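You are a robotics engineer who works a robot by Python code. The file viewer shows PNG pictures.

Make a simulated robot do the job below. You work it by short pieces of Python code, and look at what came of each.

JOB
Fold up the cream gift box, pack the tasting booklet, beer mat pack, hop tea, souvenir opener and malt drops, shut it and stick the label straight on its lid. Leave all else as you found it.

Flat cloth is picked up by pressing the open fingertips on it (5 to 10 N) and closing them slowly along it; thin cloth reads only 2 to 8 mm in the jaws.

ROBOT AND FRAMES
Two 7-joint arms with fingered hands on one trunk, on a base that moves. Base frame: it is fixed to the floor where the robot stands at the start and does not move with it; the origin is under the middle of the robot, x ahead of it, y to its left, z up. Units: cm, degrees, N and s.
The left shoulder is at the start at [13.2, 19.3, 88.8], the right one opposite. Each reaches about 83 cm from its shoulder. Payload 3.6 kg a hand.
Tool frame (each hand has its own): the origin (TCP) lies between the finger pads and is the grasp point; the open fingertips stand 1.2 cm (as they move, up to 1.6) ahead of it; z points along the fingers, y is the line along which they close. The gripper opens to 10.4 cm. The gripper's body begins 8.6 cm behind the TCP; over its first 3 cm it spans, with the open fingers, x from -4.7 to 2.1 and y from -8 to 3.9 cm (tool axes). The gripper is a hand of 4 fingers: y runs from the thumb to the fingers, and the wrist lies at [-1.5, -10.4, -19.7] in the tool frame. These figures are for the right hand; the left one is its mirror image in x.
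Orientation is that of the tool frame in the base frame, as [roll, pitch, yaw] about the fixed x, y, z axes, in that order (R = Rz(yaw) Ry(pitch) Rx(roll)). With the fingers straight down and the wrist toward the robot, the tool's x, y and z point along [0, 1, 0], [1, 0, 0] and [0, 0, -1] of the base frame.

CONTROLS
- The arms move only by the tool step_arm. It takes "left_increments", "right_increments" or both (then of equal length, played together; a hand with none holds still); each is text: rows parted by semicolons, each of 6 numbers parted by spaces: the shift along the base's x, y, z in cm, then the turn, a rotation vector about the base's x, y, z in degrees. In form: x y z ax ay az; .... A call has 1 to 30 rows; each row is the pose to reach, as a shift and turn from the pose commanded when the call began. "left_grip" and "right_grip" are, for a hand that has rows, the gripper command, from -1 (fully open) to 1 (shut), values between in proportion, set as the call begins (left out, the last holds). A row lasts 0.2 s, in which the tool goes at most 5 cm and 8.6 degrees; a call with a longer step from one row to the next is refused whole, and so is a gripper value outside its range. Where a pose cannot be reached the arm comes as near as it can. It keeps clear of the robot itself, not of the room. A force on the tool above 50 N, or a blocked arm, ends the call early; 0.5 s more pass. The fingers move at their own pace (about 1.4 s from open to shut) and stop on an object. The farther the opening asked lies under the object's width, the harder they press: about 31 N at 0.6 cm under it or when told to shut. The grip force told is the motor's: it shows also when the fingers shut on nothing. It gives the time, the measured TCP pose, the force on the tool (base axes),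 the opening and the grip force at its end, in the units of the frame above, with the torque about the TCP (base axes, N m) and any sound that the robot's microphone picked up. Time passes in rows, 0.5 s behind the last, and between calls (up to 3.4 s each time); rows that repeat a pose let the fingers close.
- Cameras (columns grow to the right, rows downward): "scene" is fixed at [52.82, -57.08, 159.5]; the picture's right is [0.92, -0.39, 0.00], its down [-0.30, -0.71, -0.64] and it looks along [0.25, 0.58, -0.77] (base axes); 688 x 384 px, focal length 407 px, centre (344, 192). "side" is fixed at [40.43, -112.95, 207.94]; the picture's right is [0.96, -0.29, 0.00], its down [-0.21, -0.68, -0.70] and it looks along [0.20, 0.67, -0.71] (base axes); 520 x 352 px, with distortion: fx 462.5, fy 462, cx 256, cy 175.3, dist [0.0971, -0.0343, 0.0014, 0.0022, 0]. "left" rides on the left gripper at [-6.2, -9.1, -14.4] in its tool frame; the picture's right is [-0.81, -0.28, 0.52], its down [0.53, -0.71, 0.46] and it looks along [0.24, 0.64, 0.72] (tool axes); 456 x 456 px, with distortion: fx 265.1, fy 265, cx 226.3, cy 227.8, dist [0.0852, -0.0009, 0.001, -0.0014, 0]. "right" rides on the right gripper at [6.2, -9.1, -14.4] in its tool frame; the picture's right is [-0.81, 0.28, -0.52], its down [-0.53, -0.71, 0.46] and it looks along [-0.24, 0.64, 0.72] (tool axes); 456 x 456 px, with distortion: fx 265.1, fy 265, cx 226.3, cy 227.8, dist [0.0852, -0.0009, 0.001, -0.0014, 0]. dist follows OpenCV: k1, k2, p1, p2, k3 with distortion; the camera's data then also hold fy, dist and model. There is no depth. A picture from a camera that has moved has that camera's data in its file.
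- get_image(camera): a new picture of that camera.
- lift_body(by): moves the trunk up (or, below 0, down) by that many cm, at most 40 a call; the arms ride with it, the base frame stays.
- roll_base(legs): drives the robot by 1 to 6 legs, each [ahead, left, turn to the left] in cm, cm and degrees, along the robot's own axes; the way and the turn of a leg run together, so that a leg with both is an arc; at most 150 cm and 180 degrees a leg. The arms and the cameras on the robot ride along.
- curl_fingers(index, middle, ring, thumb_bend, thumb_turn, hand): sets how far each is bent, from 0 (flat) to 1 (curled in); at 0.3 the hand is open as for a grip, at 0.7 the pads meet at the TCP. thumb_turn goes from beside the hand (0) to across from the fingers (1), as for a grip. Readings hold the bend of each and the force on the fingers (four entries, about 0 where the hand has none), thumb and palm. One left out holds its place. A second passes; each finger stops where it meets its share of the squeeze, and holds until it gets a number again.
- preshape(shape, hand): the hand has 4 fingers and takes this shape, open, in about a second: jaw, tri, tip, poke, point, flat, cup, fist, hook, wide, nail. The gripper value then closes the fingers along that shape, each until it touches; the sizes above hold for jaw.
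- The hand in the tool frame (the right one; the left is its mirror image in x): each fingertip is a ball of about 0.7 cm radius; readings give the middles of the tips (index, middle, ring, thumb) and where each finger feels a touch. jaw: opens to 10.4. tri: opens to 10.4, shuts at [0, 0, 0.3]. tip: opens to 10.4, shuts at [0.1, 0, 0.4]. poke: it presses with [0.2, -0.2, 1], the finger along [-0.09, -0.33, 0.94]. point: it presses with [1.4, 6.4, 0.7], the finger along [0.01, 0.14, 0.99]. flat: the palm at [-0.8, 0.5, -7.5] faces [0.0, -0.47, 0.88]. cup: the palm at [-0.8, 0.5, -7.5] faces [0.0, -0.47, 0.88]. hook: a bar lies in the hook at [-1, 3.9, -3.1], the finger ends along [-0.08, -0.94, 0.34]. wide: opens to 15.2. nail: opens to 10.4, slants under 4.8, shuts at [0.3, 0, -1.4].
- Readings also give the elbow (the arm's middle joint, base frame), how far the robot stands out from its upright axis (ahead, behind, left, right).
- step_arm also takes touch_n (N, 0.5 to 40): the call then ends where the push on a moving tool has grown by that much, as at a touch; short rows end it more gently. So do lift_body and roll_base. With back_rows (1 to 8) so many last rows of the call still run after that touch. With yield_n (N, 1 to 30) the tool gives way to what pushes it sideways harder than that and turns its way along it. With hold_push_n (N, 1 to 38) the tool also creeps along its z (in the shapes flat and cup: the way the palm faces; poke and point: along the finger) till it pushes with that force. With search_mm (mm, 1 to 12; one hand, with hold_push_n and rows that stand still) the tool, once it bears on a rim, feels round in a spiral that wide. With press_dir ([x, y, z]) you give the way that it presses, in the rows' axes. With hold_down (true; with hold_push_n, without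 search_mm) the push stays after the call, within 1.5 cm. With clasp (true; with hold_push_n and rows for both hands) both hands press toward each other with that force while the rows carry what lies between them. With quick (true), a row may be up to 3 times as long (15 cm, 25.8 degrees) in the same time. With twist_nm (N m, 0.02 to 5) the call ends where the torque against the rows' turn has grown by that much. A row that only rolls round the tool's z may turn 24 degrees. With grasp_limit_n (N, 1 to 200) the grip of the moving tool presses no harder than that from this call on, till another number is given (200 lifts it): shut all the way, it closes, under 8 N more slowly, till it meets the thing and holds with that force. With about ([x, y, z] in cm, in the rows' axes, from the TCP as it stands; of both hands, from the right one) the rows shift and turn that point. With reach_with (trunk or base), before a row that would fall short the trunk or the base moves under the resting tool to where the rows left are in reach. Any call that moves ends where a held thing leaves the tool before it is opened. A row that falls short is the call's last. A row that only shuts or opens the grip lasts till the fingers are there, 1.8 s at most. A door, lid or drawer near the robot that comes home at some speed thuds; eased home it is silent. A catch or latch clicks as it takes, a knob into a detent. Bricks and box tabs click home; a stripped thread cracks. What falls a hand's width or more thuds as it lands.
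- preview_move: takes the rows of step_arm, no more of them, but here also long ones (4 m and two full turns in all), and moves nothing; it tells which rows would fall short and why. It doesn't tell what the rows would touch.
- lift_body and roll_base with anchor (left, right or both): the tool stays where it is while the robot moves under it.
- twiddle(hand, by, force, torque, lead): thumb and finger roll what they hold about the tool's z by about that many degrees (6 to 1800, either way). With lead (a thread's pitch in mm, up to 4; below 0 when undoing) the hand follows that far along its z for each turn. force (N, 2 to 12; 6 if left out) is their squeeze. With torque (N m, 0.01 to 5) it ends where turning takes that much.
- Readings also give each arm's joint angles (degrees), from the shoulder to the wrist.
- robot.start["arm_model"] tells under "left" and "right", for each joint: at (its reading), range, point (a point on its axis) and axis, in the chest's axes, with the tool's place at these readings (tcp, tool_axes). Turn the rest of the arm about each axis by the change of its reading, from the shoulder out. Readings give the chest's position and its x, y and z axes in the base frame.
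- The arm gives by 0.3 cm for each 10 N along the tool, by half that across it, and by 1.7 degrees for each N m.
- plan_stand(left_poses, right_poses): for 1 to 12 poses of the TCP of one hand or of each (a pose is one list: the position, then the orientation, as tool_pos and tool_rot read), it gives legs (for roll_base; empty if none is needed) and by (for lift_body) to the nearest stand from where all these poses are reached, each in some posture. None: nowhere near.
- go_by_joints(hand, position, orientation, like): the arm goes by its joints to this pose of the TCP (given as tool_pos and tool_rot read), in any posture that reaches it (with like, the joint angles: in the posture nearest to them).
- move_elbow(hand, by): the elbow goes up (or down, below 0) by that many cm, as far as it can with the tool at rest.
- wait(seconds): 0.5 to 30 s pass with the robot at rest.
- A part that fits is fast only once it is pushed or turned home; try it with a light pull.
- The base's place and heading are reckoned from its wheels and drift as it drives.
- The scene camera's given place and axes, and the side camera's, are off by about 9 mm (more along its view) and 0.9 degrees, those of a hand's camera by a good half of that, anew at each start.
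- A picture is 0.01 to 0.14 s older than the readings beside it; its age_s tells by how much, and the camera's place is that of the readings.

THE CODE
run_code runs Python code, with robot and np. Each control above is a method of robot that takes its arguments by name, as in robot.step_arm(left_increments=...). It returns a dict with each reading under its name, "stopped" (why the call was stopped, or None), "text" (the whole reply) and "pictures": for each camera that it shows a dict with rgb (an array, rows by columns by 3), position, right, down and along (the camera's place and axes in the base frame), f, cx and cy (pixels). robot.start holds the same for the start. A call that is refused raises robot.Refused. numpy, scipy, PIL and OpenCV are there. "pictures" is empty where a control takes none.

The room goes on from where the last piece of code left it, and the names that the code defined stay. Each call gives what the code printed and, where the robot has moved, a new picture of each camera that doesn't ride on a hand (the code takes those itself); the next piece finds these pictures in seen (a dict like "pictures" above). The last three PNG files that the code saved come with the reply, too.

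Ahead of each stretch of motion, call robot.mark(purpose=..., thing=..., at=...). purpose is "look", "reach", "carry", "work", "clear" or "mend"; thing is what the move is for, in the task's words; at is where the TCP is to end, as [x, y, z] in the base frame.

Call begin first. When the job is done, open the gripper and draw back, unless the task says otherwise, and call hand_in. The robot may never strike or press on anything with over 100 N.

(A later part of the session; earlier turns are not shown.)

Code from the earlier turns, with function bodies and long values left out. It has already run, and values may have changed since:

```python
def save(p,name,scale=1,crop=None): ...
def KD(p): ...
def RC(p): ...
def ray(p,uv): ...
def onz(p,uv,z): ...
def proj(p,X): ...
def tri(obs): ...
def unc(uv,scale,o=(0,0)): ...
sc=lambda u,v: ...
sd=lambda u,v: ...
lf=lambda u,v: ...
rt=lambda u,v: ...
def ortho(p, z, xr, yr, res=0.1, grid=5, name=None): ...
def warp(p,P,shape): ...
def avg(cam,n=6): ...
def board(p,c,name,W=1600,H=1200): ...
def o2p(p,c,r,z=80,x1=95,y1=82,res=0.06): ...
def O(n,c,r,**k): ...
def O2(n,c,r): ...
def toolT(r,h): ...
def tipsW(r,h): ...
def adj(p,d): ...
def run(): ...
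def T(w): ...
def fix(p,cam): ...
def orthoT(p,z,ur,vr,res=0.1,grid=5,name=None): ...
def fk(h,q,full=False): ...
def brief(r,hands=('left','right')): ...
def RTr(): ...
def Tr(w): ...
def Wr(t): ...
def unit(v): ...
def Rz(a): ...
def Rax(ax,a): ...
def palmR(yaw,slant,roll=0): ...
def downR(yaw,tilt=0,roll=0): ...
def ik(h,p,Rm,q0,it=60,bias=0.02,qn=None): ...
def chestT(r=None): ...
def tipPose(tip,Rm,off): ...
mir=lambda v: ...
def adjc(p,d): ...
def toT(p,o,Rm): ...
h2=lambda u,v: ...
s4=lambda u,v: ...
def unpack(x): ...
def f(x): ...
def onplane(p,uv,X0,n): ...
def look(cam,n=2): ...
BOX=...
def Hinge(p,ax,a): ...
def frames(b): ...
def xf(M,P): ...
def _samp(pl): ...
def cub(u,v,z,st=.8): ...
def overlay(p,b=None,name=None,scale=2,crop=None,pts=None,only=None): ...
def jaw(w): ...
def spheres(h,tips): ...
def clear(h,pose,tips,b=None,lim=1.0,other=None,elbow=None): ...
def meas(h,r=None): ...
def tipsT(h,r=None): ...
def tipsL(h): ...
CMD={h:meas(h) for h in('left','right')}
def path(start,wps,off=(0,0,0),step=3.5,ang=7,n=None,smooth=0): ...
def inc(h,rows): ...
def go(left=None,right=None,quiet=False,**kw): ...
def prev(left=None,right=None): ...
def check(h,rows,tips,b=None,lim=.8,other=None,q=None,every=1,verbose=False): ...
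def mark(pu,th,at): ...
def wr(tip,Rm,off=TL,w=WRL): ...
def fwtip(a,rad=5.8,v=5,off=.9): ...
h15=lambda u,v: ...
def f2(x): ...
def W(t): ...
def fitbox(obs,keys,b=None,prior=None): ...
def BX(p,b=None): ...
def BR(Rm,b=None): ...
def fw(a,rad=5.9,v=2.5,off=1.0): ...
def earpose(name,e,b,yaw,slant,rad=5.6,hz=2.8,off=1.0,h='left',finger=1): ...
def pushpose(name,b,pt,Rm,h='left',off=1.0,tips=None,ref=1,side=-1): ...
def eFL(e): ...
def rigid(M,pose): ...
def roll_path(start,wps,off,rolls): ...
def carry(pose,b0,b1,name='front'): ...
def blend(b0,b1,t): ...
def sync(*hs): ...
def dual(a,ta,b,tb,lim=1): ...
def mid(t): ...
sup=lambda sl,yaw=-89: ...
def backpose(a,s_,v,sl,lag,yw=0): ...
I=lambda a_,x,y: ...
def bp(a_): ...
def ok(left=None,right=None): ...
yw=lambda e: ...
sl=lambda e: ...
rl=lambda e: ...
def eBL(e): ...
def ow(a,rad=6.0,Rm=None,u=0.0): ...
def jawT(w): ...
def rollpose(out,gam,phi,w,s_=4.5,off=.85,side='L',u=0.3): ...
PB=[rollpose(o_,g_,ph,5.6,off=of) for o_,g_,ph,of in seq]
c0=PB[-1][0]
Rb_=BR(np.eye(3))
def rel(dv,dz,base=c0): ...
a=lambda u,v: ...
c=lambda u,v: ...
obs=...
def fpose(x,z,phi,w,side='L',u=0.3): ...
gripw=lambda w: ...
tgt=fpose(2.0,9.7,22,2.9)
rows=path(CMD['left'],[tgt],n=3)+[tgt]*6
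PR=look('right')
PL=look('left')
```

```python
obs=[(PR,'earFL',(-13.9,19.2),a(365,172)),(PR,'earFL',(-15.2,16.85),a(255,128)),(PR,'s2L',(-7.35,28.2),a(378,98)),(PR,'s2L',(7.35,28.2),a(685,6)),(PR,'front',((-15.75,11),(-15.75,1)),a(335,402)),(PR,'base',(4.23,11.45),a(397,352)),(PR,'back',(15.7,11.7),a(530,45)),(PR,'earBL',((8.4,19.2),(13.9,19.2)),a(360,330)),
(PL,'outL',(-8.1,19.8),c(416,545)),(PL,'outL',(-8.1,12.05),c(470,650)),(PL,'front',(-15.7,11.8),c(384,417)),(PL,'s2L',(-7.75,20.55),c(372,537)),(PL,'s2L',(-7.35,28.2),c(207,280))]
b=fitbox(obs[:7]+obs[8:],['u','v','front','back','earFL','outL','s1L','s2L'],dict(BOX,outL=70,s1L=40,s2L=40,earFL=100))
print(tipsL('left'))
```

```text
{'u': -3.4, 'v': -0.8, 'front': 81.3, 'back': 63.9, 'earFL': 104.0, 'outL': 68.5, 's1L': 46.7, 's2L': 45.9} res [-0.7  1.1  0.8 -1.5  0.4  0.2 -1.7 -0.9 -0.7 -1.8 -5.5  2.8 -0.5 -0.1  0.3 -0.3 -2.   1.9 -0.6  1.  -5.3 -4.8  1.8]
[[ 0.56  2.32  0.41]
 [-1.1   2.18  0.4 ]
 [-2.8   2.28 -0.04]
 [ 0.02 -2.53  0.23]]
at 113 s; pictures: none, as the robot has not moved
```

```python
def jawT(w): return jaw(w)+np.array([0,0,0.02])
BOX.update(u=-3.5,v=-1.0,earFL=101,earBL=95)
t1=fpose(1.4,11.6,24,3.1);t2=fpose(1.2,11.3,30,5.6)
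r=go(path(CMD['left'],[t1],n=2),quiet=True)
r=go(path(CMD['left'],[t2],n=3)+[t2],left_grip=gripw(5.6));print(xf(np.linalg.inv(frames(BOX)['base']),tipsT('left')))
PR=look('right');PL=look('left');PS=look('scene');save(PR,'a.png',3,(0,0,250,190));save(PL,'b.png',3,(200,100,430,360))
```

```text
left err [ 0.09 -0.05  0.16] 0.3
   left err [ 0.06 -0.02  0.1 ] 0.4
t=117.5 stopped=None
 L T=[-6.22 12.82 10.01] F=[0.45 1.75 0.3 ] w=5.59 g=0.1 q=[ 54.  56. -26. 110. 116. -59. -61.] ff=[0.6, 0.0, 0.0, 0.1, 0.0, 0.1]
 R T=[-11.04  -3.73   0.73] F=[-4.19 -0.98 22.8 ] w=9.51 g=0.0 q=[  96.   42. -102.  138.   15.  -82.   97.] ff=[0.0, 22.7, 0.0, 0.0, 0.0, 0.0]
 left_touch: [[-0.99, 3.83, 1.2], None, None, None]
 right_touch: [None, [-1.48, 6.23, 1.15], None, None]
 left joints allow a turn about the tool's z of: [150.0, -40.0]
[[-1.35 10.84 11.47]
 [ 0.32 10.82 11.49]
 [ 2.05 11.07 11.81]
 [-0.68 17.02  7.93]]
at 118 s; pictures: scene, side, a.png, b.png
```

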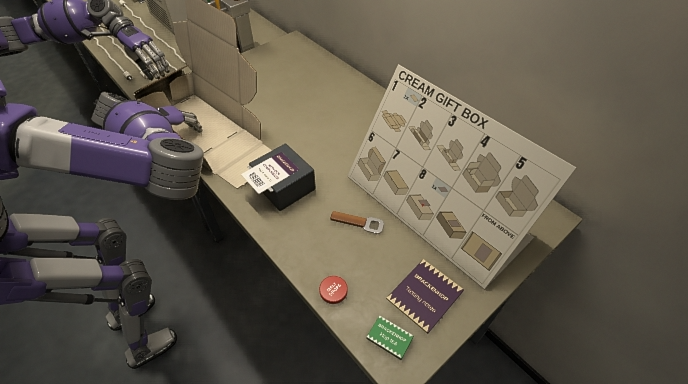

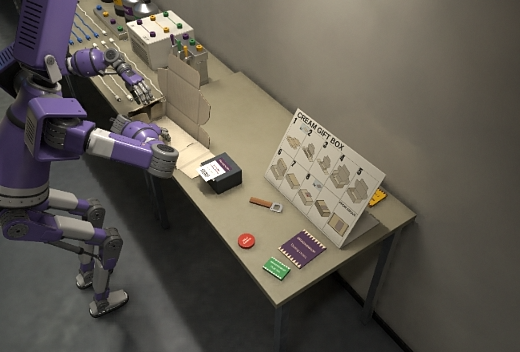

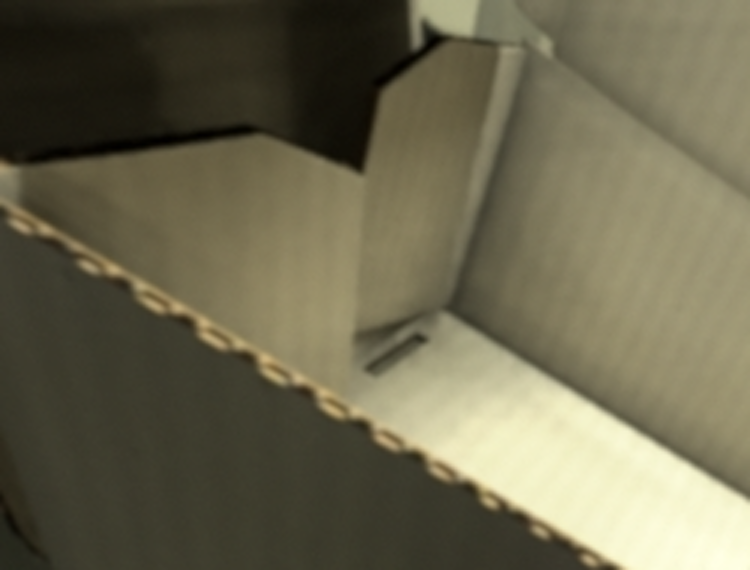

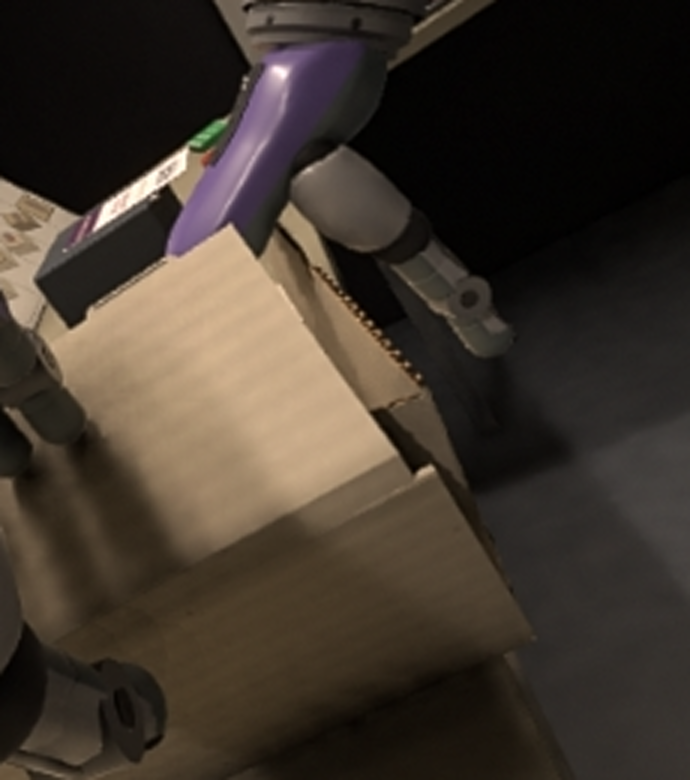

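```python
c=lambda u,v:unc((u,v),3,(200,100))
obs=[(PR,'earFL',(-13.9,19.2),a(365,174)),(PR,'earFL',(-15.2,16.85),a(255,129)),(PR,'front',((-15.75,11),(-15.75,1)),a(335,402)),(PR,'base',(4.23,11.45),a(397,352)),(PR,'back',(15.7,11.7),a(524,44)),(PR,'earBL',(13.9,19.2),a(379,90)),(PR,'earBL',(15.2,16.85),a(443,38)),(PR,'base',(8,11.7),a(447,308)),
(PL,'outL',(-8.1,19.8),c(435,465)),(PL,'outL',(-8.1,12.05),c(534,632)),(PL,'front',(-15.7,11.8),c(427,388)),(PL,'s2L',(-7.75,20.55),c(398,453)),(PL,'s2L',(-7.35,28.2),c(232,224))]
b=fitbox(obs,['u','v','front','back','earFL','earBL','outL','s1L','s2L'],dict(BOX,outL=70,s1L=40,s2L=40,earFL=100))
print(xf(np.linalg.inv(frames(b)['s2L']),tipsT('left')))
for k in('earFL','earBL'):print(xf(np.linalg.inv(frames(b)['base'])@frames(b)[k],[[15.2*(1 if k[3]=='B' else -1),16.85,0],[8.4*(1 if k[3]=='B' else -1),19.2,0]]))
```

```text
{'u': -3.4, 'v': -1.0, 'front': 82.4, 'back': 80.3, 'earFL': 100.0, 'earBL': 89.5, 'outL': 72.0, 's1L': 8.8, 's2L': 64.4} res [-3.6  0.8  0.8 -0.  -0.1  0.5 -2.4  0.3 -3.6  0.4  0.6 -0.6 -1.8 -0.2 -2.5 -0.1  0.1 -1.3 -1.4  0.5 -1.1  2.1 -0.8 -1.3  0.6]
[[-1.45 25.51 -0.64]
 [ 0.22 25.53 -0.65]
 [ 1.95 25.51 -1.05]
 [-0.78 18.41 -1.27]]
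[[-4.14 10.92  7.67]
 [-0.94 10.51  1.24]]
[[ 4.34 11.84  7.82]
 [ 0.88 11.86  1.51]]
at 118 s; pictures: none, as the robot has not moved
```

```python
BOX.update(u=-3.45,v=-1.0,front=82.4,back=80,earFL=100,earBL=90)
seq=[(77,76,27),(82,80,24),(85,88,22),(85.5,98,21),(86,108,20),(86,118,20),(86,127,21),(86,135,22)]
PB=[rollpose(o_,g_,ph,5.6,s_=4.9,off=.65) for o_,g_,ph in seq];arc=[p for p,b in PB]
Bi=np.linalg.inv(frames(BOX)['base'])
for p in arc:print(xf(Bi,p[0]+np.array([mir(t) for t in jawT(5.6)[[1,3]]])@p[1].T).ravel())
mark('work','cream gift box: roll the left inner panel over',arc[-1][0])
r=go(arc+[arc[-1]]*2,touch_n=16);print(xf(Bi,tipsT('left')))
PR=look('right');PL=look('left');PS=look('scene');save(PR,'a.png',3,(0,0,250,190));save(PL,'b.png',3,(200,100,430,360))
```

```text
[ 0.3   9.36 11.01 -0.8  15.71  7.95]
[ 0.3   8.23 10.41 -0.8  14.73  7.69]
[ 0.3   7.43  9.51 -0.8  14.02  7.01]
[ 0.3   7.16  8.56 -0.8  13.79  6.18]
[ 0.3   7.06  7.6  -0.8  13.74  5.34]
[ 0.3   7.19  6.7  -0.8  13.87  4.43]
[ 0.3   7.44  5.91 -0.8  14.08  3.53]
[ 0.3   7.76  5.26 -0.8  14.35  2.76]
   left err [ 0.22 -0.13  0.64] 1.3
t=122.0 stopped=None
 L T=[-5.59  9.81  4.98] F=[-0.83 -3.93 12.9 ] w=5.81 g=0.1 q=[ 59.  52. -37. 108. 104. -57. -56.] ff=[5.2, 6.4, 0.6, 0.2, 0.0, 0.0]
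 R T=[-11.1   -3.74   0.72] F=[-3.04 -1.97 21.5 ] w=9.55 g=0.0 q=[  97.   42. -102.  138.   15.  -82.   97.] ff=[0.0, 22.2, 0.0, 0.0, 0.1, 0.0]
 left_mean force: [0.27, -2.04, 13.31]
 left_touch: [[-0.59, 3.3, 0.59], [1.09, 3.31, 0.71], [2.77, 3.1, 0.23], None]
 right_mean force: [-3.49, -2.83, 22.51]
 right_touch: [None, [-1.46, 6.19, 1.14], None, None]
 left joints allow a turn about the tool's z of: [150.0, -180.0]
[[-1.23  7.44  6.2 ]
 [ 0.41  7.4   6.09]
 [ 2.24  7.66  6.46]
 [-0.5  14.19  3.29]]
at 122 s; pictures: scene, side, a.png, b.png
```

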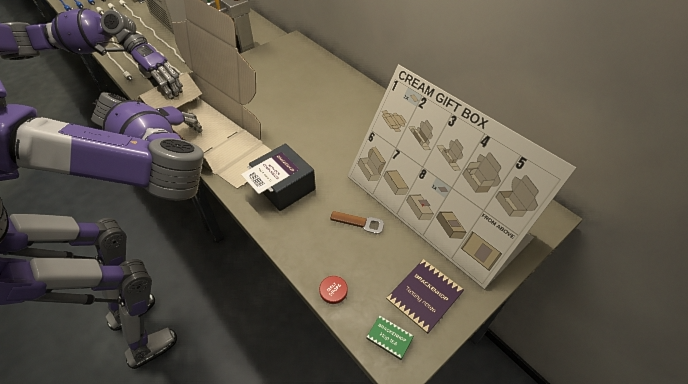

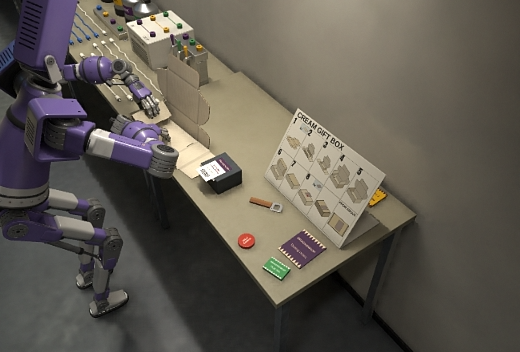

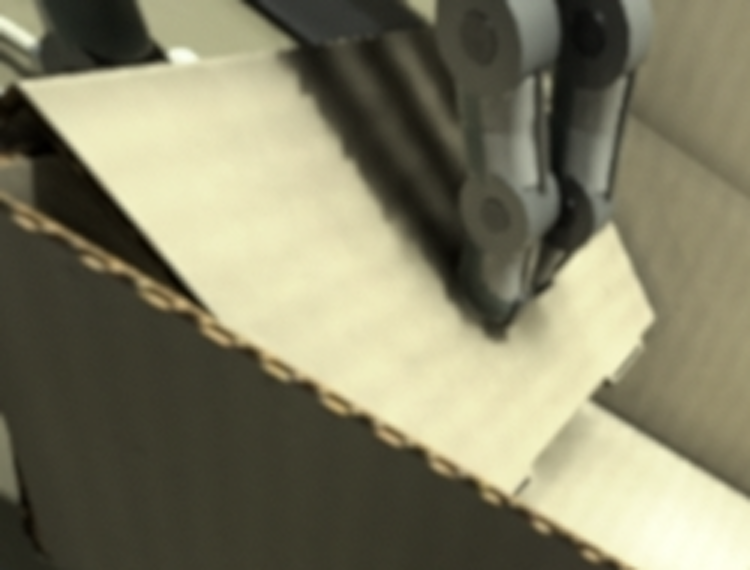

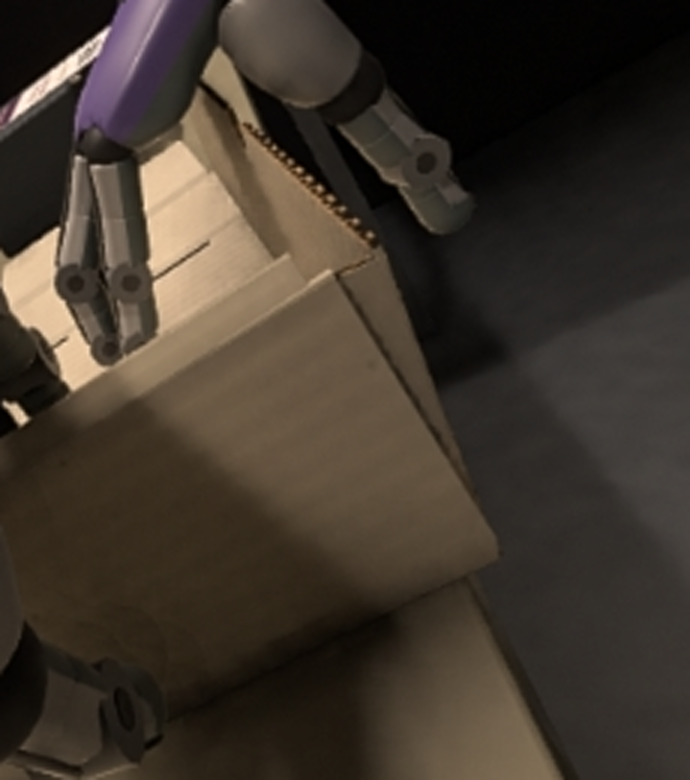

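```python
obs=[(PR,'s2L',(-7.75,20.55),a(20,83)),(PR,'s2L',(7.35,28.2),a(655,318)),(PR,'s2L',((-7.75,20.55),(-7.35,28.2)),a(212,315)),(PR,'front',((-15.75,11),(-15.75,1)),a(335,403)),(PR,'earFL',((-15.5,11.8),(-15.2,16.85)),a(55,155)),
(PL,'outL',(-8.1,19.8),c(333,271)),(PL,'outL',(-8.1,12.05),c(498,548)),(PL,'front',(-15.7,11.8),c(383,248)),(PL,'s2L',(-7.75,20.55),c(290,255))]
b=fitbox(obs,['front','earFL','outL','s1L','s2L'],dict(BOX,outL=86,s1L=60,s2L=60,earFL=100))
overlay(PS,dict(b,back=86),'a.png',6,(110,40,270,160));
```

```text
{'front': 82.9, 'earFL': 98.8, 'outL': 89.3, 's1L': 48.8, 's2L': 77.8} res [-0.2  0.9 -2.2 -2.6 -0.9 -1.8 -0.   0.8 -0.7  1.2 -2.5  0.4 -2.4  1.6 -2.2]
at 122 s; pictures: a.png
```

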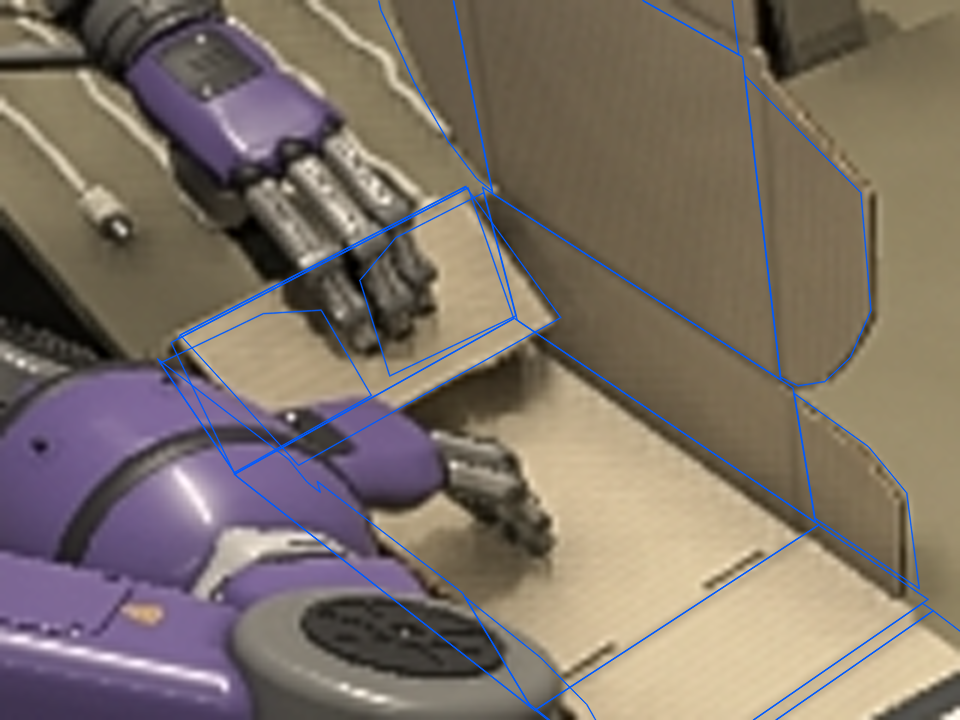

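```python
t=fpose(3.0,3.9,6,2.9)
print(xf(Bi,t[0]+np.array([mir(t_) for t_ in jawT(2.9)[[1,3]]])@t[1].T).ravel(),clear('left',t,jawT(2.9),dict(BOX,outL=86,s1L=70,s2L=80),.5))
r=go(path(CMD['left'],[t],n=3)+[t]*3,left_grip=gripw(2.9));print(xf(Bi,tipsT('left')))
PR=look('right');PL=look('left');PS=look('scene');save(PR,'a.png',3,(0,0,250,190));save(PL,'b.png',3,(200,60,430,320))
```

```text
[ 0.3   9.05  3.9  -0.8  13.41  3.57] {'outL': ('thP', 0.3), 's1L': ('thP', 0.3), 's2L': ('mid', -0.5)}
   left err [ 0.16 -0.26  1.36] 2.5
t=125.8 stopped=None
 L T=[-5.66  9.75  5.45] F=[-0.28 -4.84 22.3 ] w=5.15 g=5.0 q=[ 70.  50. -44. 112.  89. -65. -38.] ff=[9.6, 7.4, 3.5, 0.1, 0.0, 0.0]
 R T=[-10.93  -3.65   0.85] F=[-3.37 -1.03 21.8 ] w=9.55 g=0.1 q=[  97.   42. -102.  138.   15.  -82.   97.] ff=[0.0, 21.8, 0.1, 0.0, 0.0, 0.0]
 left_mean force: [0.65, -4.46, 23.37]
 left_touch: [[-0.63, 3.19, 0.65], [1.31, 3.65, 1.12], [2.9, 3.1, 0.5], None]
 right_mean force: [-2.51, -1.25, 21.73]
 right_touch: [None, [-1.54, 6.13, 1.09], None, None]
 left joints allow a turn about the tool's z of: [160.0, -110.0]
[[-1.24  7.46  5.51]
 [ 0.42  7.31  5.71]
 [ 2.14  7.65  5.91]
 [-0.62 13.57  4.88]]
at 126 s; pictures: scene, side, a.png, b.png
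```

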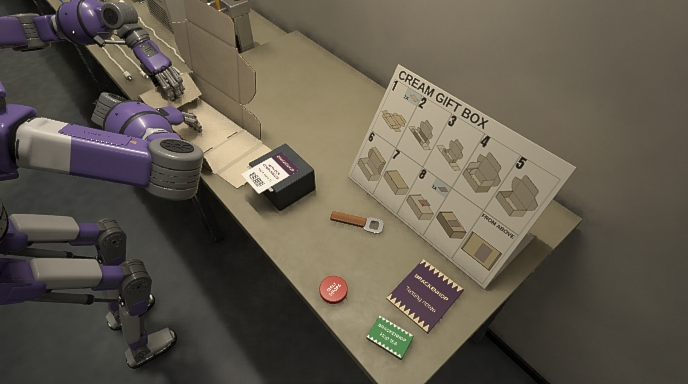

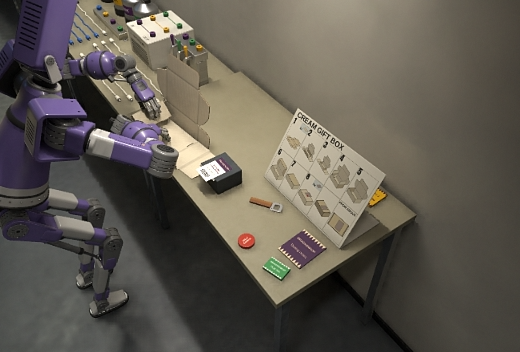

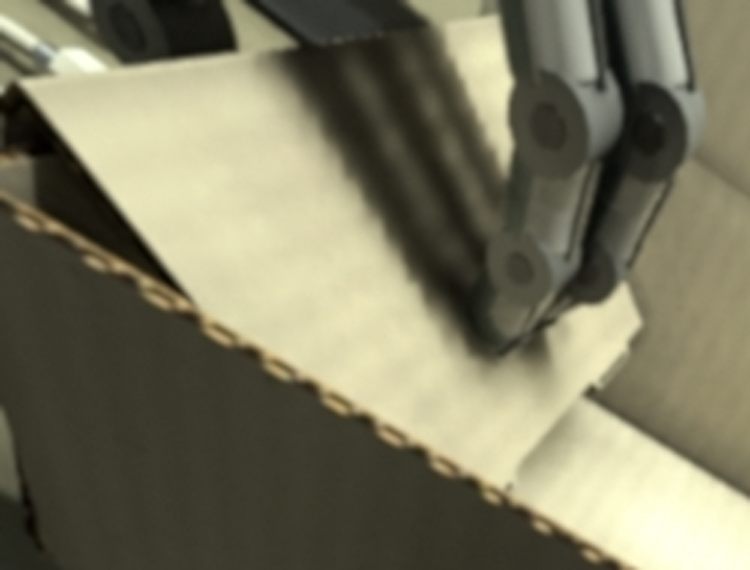

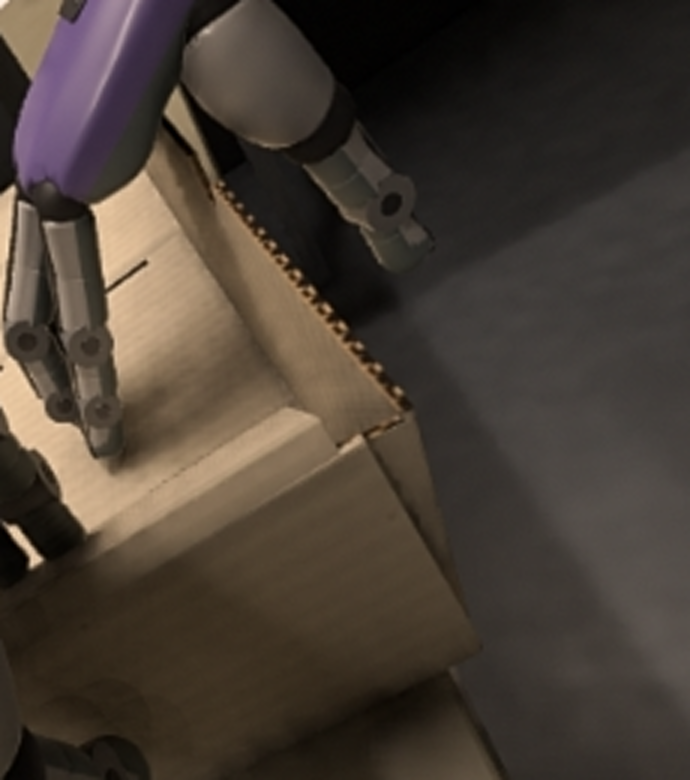

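```python
CMD['left']=t
t=fpose(4.9,7.3,16,5.6)
mark('mend','cream gift box: ease the left inner panel',t[0])
r=go(path(CMD['left'],[t],n=3)+[t],left_grip=gripw(5.6));print(xf(Bi,tipsT('left')))
CMD['right']=meas('right');p,Rm=CMD['right'];du=BR(np.eye(3))@np.array([2.0,0,0])
rowsR=[(p+[0,0,1.2],Rm),(p+[0,0,2.2],Rm),(p+du*.5+[0,0,2.3],Rm),(p+du+[0,0,2.1],Rm),(p+du+[0,0,1.2],Rm),(p+du+[0,0,.5],Rm),(p+du+[0,0,.2],Rm)]
mark('mend','cream gift box: stand the front wall upright',rowsR[-1][0])
r=go(right=rowsR)
PR=look('right');PL=look('left');PS=look('scene');save(PR,'a.png',3,(0,0,250,220));save(PL,'b.png',4,(200,60,400,280))
```

```text
left err [0.01 0.04 0.11] 0.4
t=127.1 stopped=None
 L T=[-5.73  9.45  6.85] F=[ 0.23 -0.28  0.9 ] w=5.54 g=0.1 q=[ 66.  52. -40. 112.  96. -61. -43.] ff=[0.1, 0.7, 0.0, 0.1, 0.0, 0.0]
 R T=[-10.82  -3.57   0.75] F=[-3.52 -1.5  22.8 ] w=9.54 g=0.0 q=[  97.   42. -102.  138.   15.  -82.   97.] ff=[0.0, 23.1, 0.0, 0.1, 0.0, 0.0]
 left_touch: [None, [1.39, 3.44, 1.18], None, None]
 right_touch: [None, [-1.62, 6.15, 1.08], None, None]
 left joints allow a turn about the tool's z of: [160.0, -170.0]
[[-1.35  7.22  7.39]
 [ 0.27  7.23  7.51]
 [ 2.14  7.31  7.84]
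 [-0.81 13.98  5.55]]
   right err [-0.26 -0.11 -0.08] 1.2
t=128.8 stopped=None
 L T=[-5.72  9.42  6.83] F=[-0.26  0.19  1.6 ] w=5.63 g=0.0 q=[ 66.  52. -40. 112.  96. -61. -43.] ff=[0.1, 0.9, 0.1, 0.1, 0.0, 0.1]
 R T=[-9.1  -3.4   0.87] F=[-4.68 -2.18 17.2 ] w=9.35 g=0.1 q=[  98.   41. -100.  134.   20.  -79.   95.] ff=[0.0, 16.5, 0.1, 0.0, 1.3, 0.0]
 left_touch: [None, [1.42, 3.55, 1.21], None, None]
 right_touch: [None, [-1.4, 5.95, 1.07], None, [0.87, -2.29, -6.91]]
 right joints allow a turn about the tool's z of: [80.0, -70.0]
at 129 s; pictures: scene, side, a.png, b.png
```

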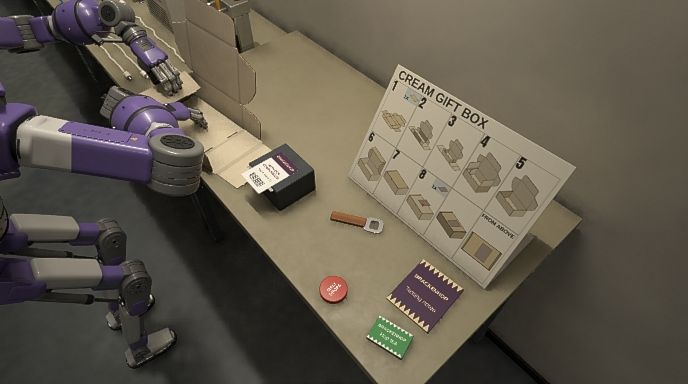

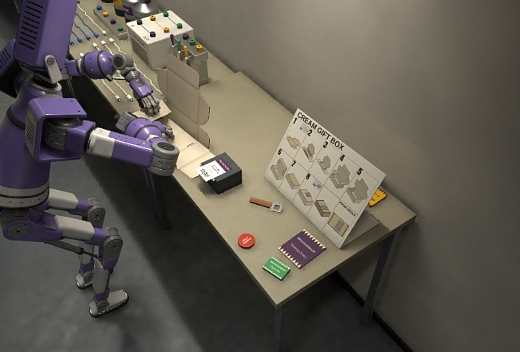

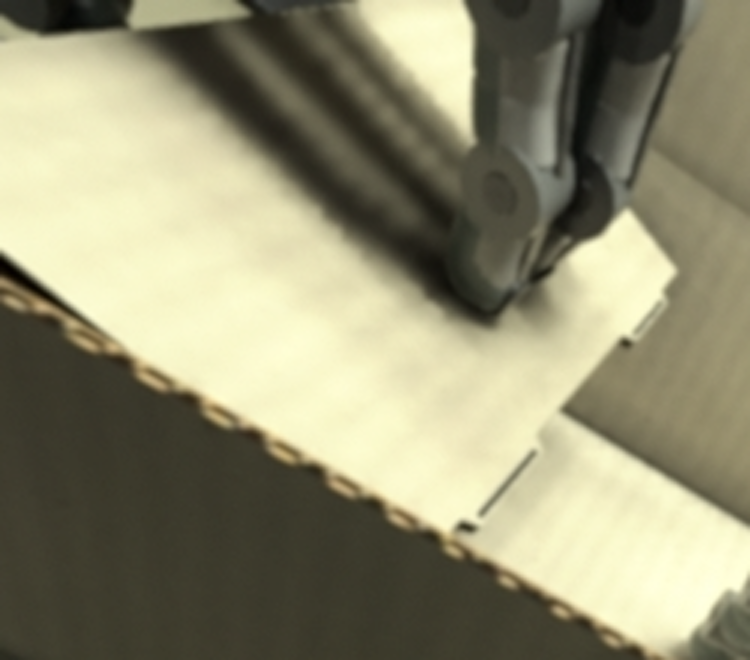

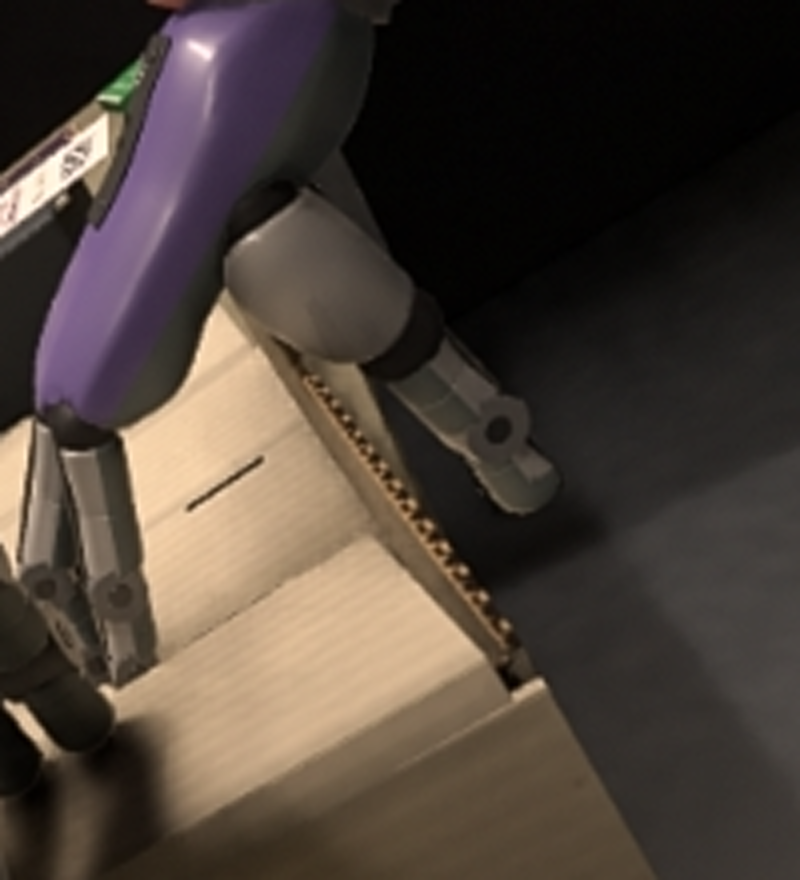

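```python
rows=[fpose(*q_,5.6) for q_ in[(4.8,6.5,16),(4.55,5.7,16),(4.2,5.0,16),(3.8,4.4,16),(3.4,3.9,16),(3.4,3.9,16),(3.4,3.9,16)]]
mark('work','cream gift box: roll the left inner panel over',rows[-1][0])
r=go(rows,touch_n=14);print(xf(Bi,tipsT('left')))
PR=look('right');PL=look('left');PS=look('scene');save(PR,'a.png',3,(0,0,250,220));save(PL,'b.png',3,(200,40,430,300))
```

```text
left err [ 0.05 -0.22  0.36] 0.6
t=131.6 stopped=None
 L T=[-5.91 10.68  3.7 ] F=[ 1.35 -4.    5.9 ] w=5.89 g=0.0 q=[ 61.  52. -40. 110.  97. -59. -50.] ff=[3.0, 3.3, 0.7, 0.0, 0.1, 0.1]
 R T=[-9.27 -3.27  0.81] F=[-7.28 -2.09 17.  ] w=9.75 g=0.1 q=[  98.   41. -100.  134.   19.  -79.   96.] ff=[0.0, 17.6, 0.0, 0.0, 0.4, 0.1]
 left_mean force: [2.39, -2.8, 6.61]
 left_touch: [[-0.62, 3.09, 0.57], [1.09, 3.05, 0.53], [2.68, 3.11, 0.13], None]
 right_mean force: [-6.11, -4.6, 17.98]
 right_touch: [None, [-1.46, 6.39, 1.14], None, [0.85, -2.17, -6.88]]
 left joints allow a turn about the tool's z of: [160.0, -120.0]
[[-1.37  8.36  4.28]
 [ 0.38  8.36  4.33]
 [ 1.85  8.53  4.72]
 [-0.81 15.21  2.38]]
at 132 s; pictures: scene, side, a.png, b.png
```

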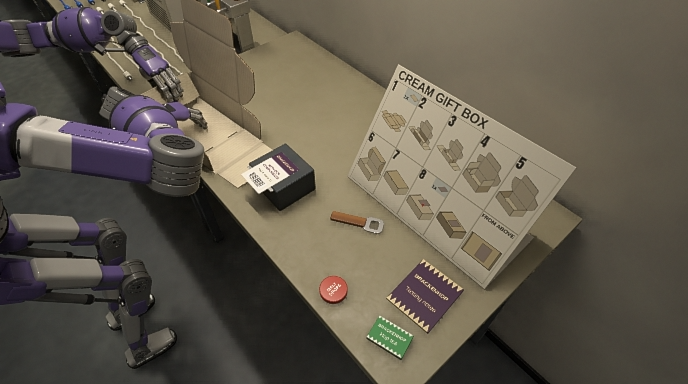

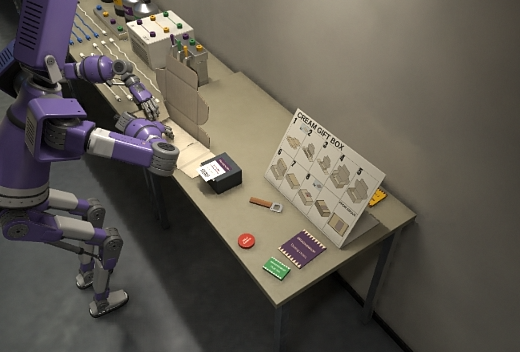

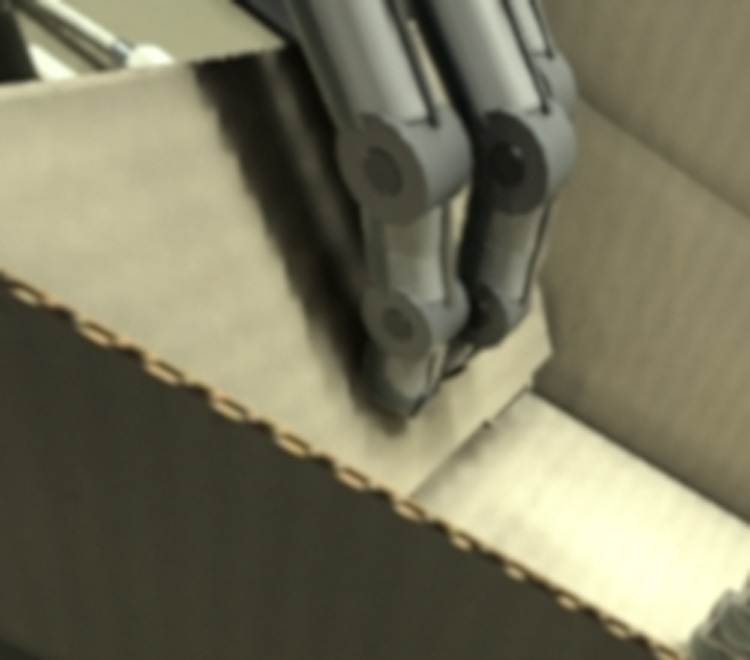

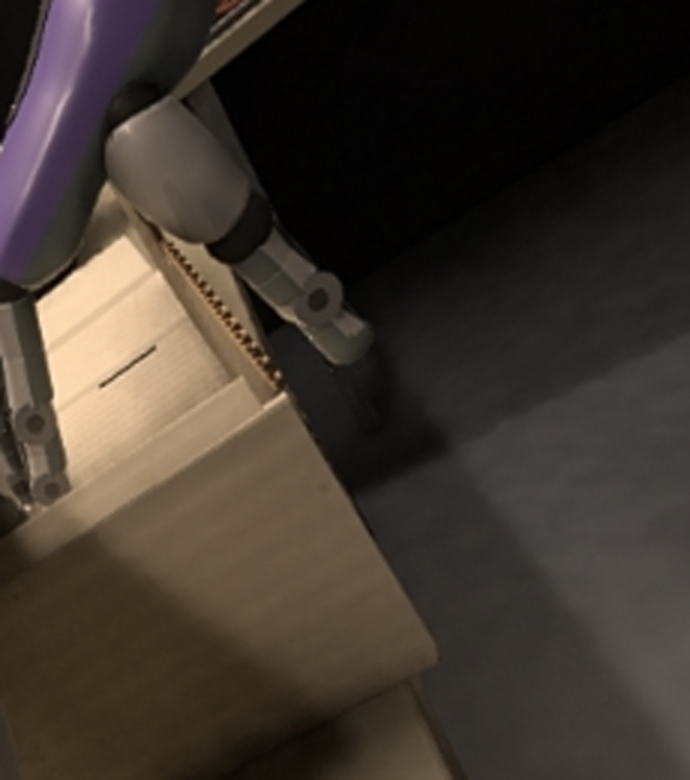

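```python
t=(BX([-.8,12.05-.45,3.3]),BR(downR(-90,4)))
print(clear('left',t,jawT(1),dict(BOX,outL=90,s1L=90,s2L=90),.5))
r=go(path(CMD['left'],[t],n=4)+[t]*6,left_grip=1,grasp_limit_n=25);print(xf(Bi,tipsT('left')));print([l for l in r['text'].split('\n') if 'sound' in l.lower() or 'click' in l.lower()])
PR=look('right');PL=look('left');PS=look('scene');save(PR,'a.png',3,(0,0,250,220));save(PL,'b.png',3,(200,40,430,300))
```

```text
{'earFL': ('idx', -0.5), 'outL': ('th', 0.1), 's1L': ('thP', 0.5), 's2L': ('idx', 0.2)}
   left err [0.05 0.04 0.27] 0.7
t=136.0 stopped=None
 L T=[-5.82 10.41  3.57] F=[ 0.36 -1.17  4.  ] w=3.92 g=0.0 q=[ 70.  49. -46. 112.  85. -67. -36.] ff=[1.5, 1.1, 0.8, 0.0, 0.3, 0.0]
 R T=[-9.04 -3.27  0.91] F=[-5.15 -0.36 18.2 ] w=9.63 g=0.1 q=[  98.   41. -100.  134.   19.  -79.   95.] ff=[0.0, 17.2, 0.1, 0.1, 0.3, 0.0]
 left_mean force: [0.77, -1.35, 3.84]
 left_touch: [[-0.69, 3.13, 0.75], [1.11, 3.29, 0.58], [2.81, 3.07, 0.3], None]
 right_mean force: [-4.29, -2.3, 17.18]
 right_touch: [None, [-1.5, 6.26, 1.14], None, [0.88, -2.12, -6.89]]
 left joints allow a turn about the tool's z of: [160.0, -110.0]
[[-1.36  7.93  3.5 ]
 [ 0.41  7.83  3.48]
 [ 2.04  8.07  3.87]
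 [-0.76 13.2   3.16]]
[]
at 136 s; pictures: scene, side, a.png, b.png
```

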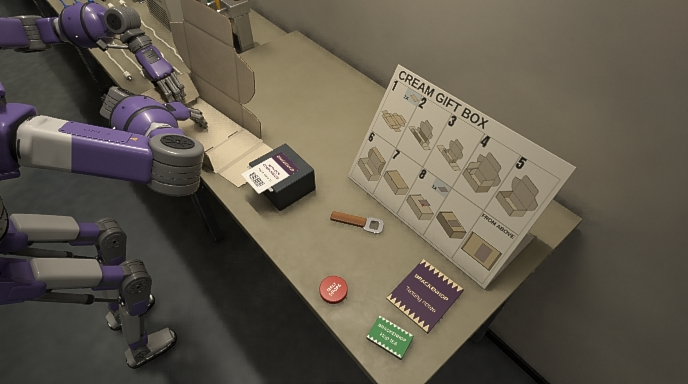

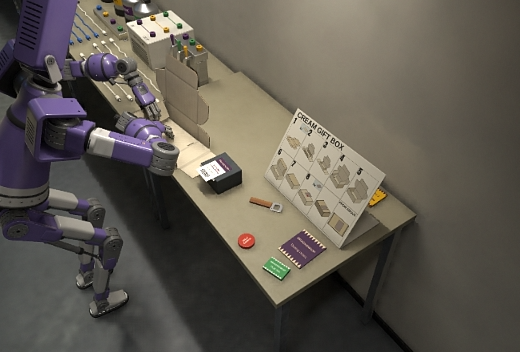

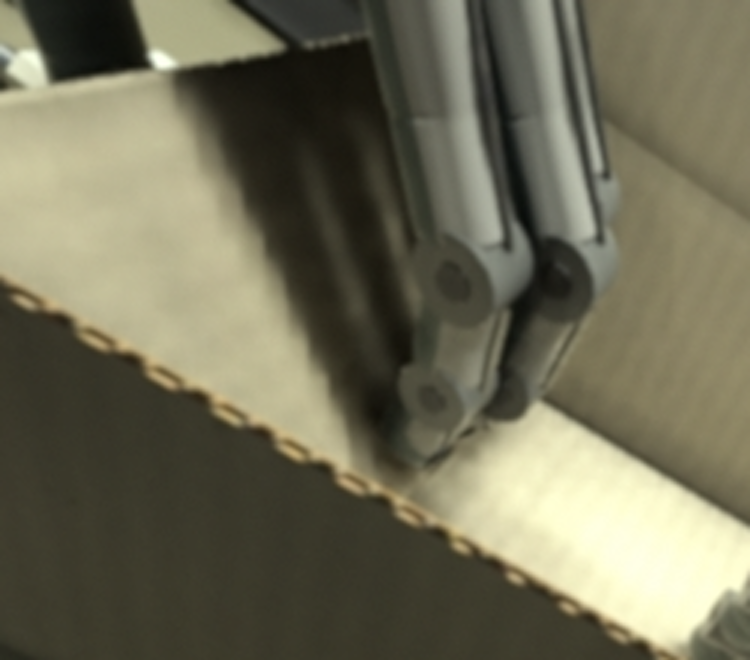

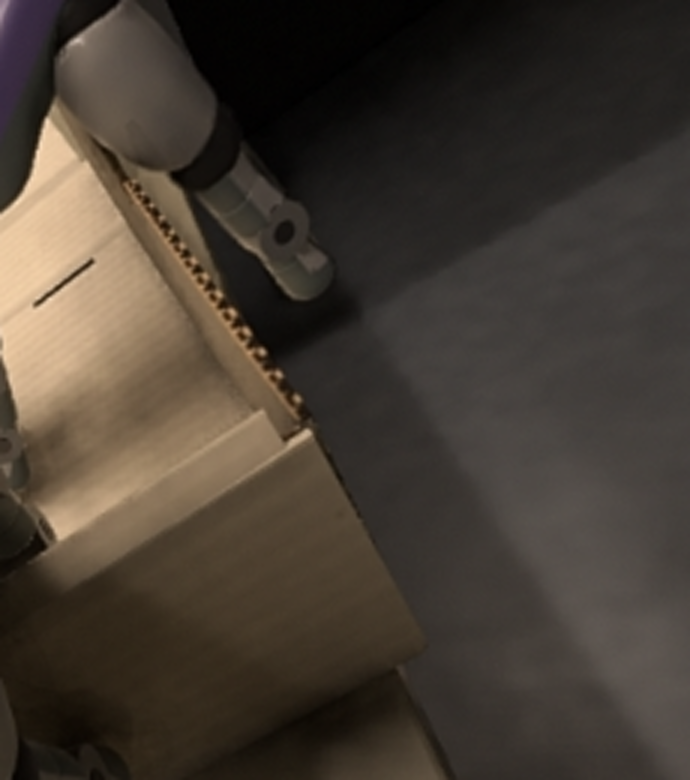

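```python
def snd(r): print([l for l in r['text'].split('\n') if any(k in l.lower() for k in('sound','click','thud','heard'))])
r=go([t]*6,left_grip=1);print(xf(Bi,tipsT('left')));snd(r)
PR=look('right');PL=look('left');PS=look('scene');save(PR,'a.png',3,(0,0,250,220));save(PS,'b.png',6,(110,40,270,160))
```

```text
left err [-0.04 -0.03  0.14] 0.4
t=137.9 stopped=None
 L T=[-5.92 10.34  3.44] F=[-0.5   2.05  0.  ] w=3.52 g=24.6 q=[ 70.  49. -46. 112.  85. -67. -37.] ff=[9.5, 4.6, 2.8, 0.1, 20.5, 0.0]
 R T=[-8.99 -3.28  0.89] F=[-3.5  -0.46 17.4 ] w=9.63 g=0.1 q=[  98.   41. -100.  134.   19.  -79.   95.] ff=[0.0, 17.0, 0.1, 0.1, 0.4, 0.0]
 left_mean force: [-1.08, 1.46, 0.36]
 left_touch: [[-0.62, 2.88, 0.62], [1.09, 2.9, 0.58], [2.66, 2.83, 0.17], [0.0, -0.56, 0.24]]
 right_mean force: [-3.4, -2.56, 17.25]
 right_touch: [None, [-1.54, 6.16, 1.08], None, [0.86, -2.13, -6.97]]
 left joints allow a turn about the tool's z of: [160.0, -110.0]
[[-1.41  8.28  3.33]
 [ 0.2   8.21  3.29]
 [ 1.8   8.23  3.71]
 [-0.91 12.74  3.09]]
[]
at 138 s; pictures: scene, side, a.png, b.png
```

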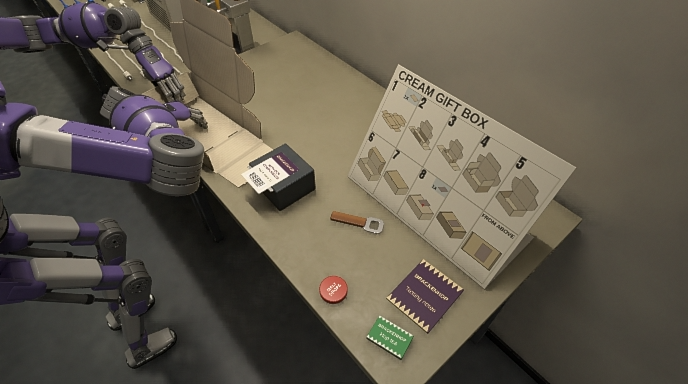

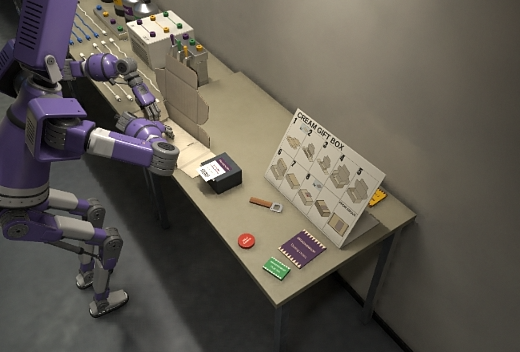

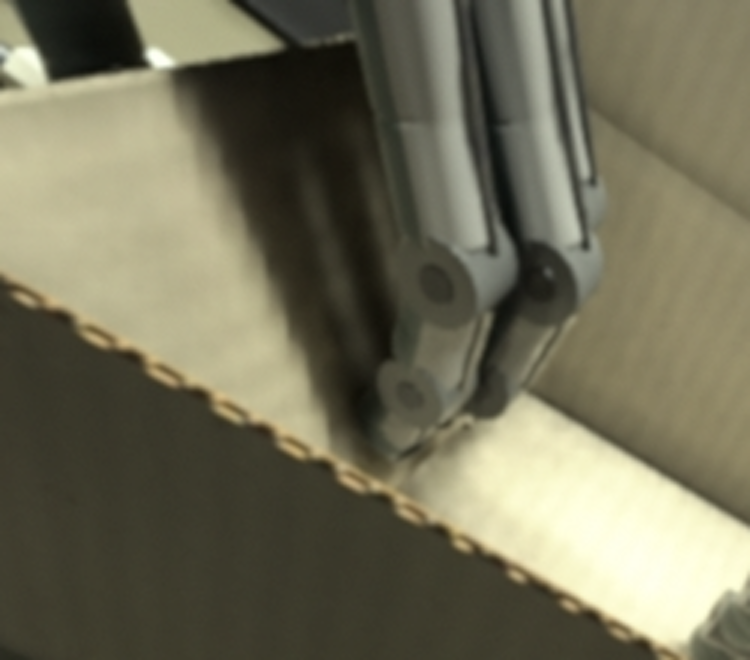

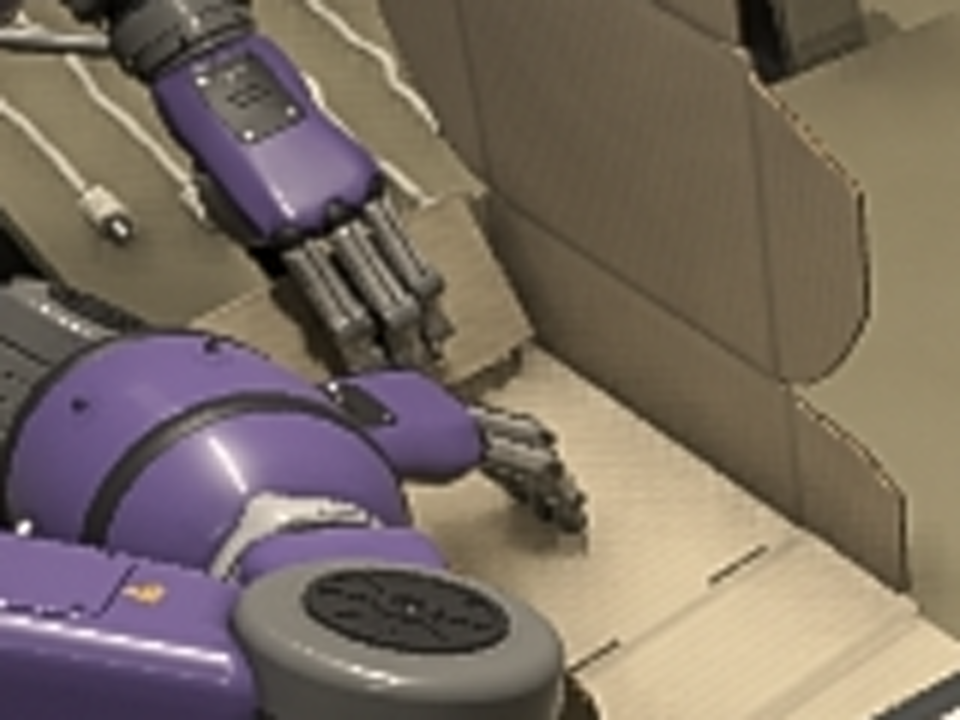

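```python
PL=look('left',4);PR=look('right',4);PS=look('scene',6)
def bright(p,g=0.6):
    q=dict(p);q['rgb']=(255*(p['rgb']/255.)**g).astype('u1');return q
save(bright(PL),'a.png',8,(240,130,360,280));save(PR,'b.png',6,(60,0,240,170));save(bright(PS),'c.png',14,(160,55,220,115))
```

```text
at 141 s; pictures: a.png, b.png, c.png
```

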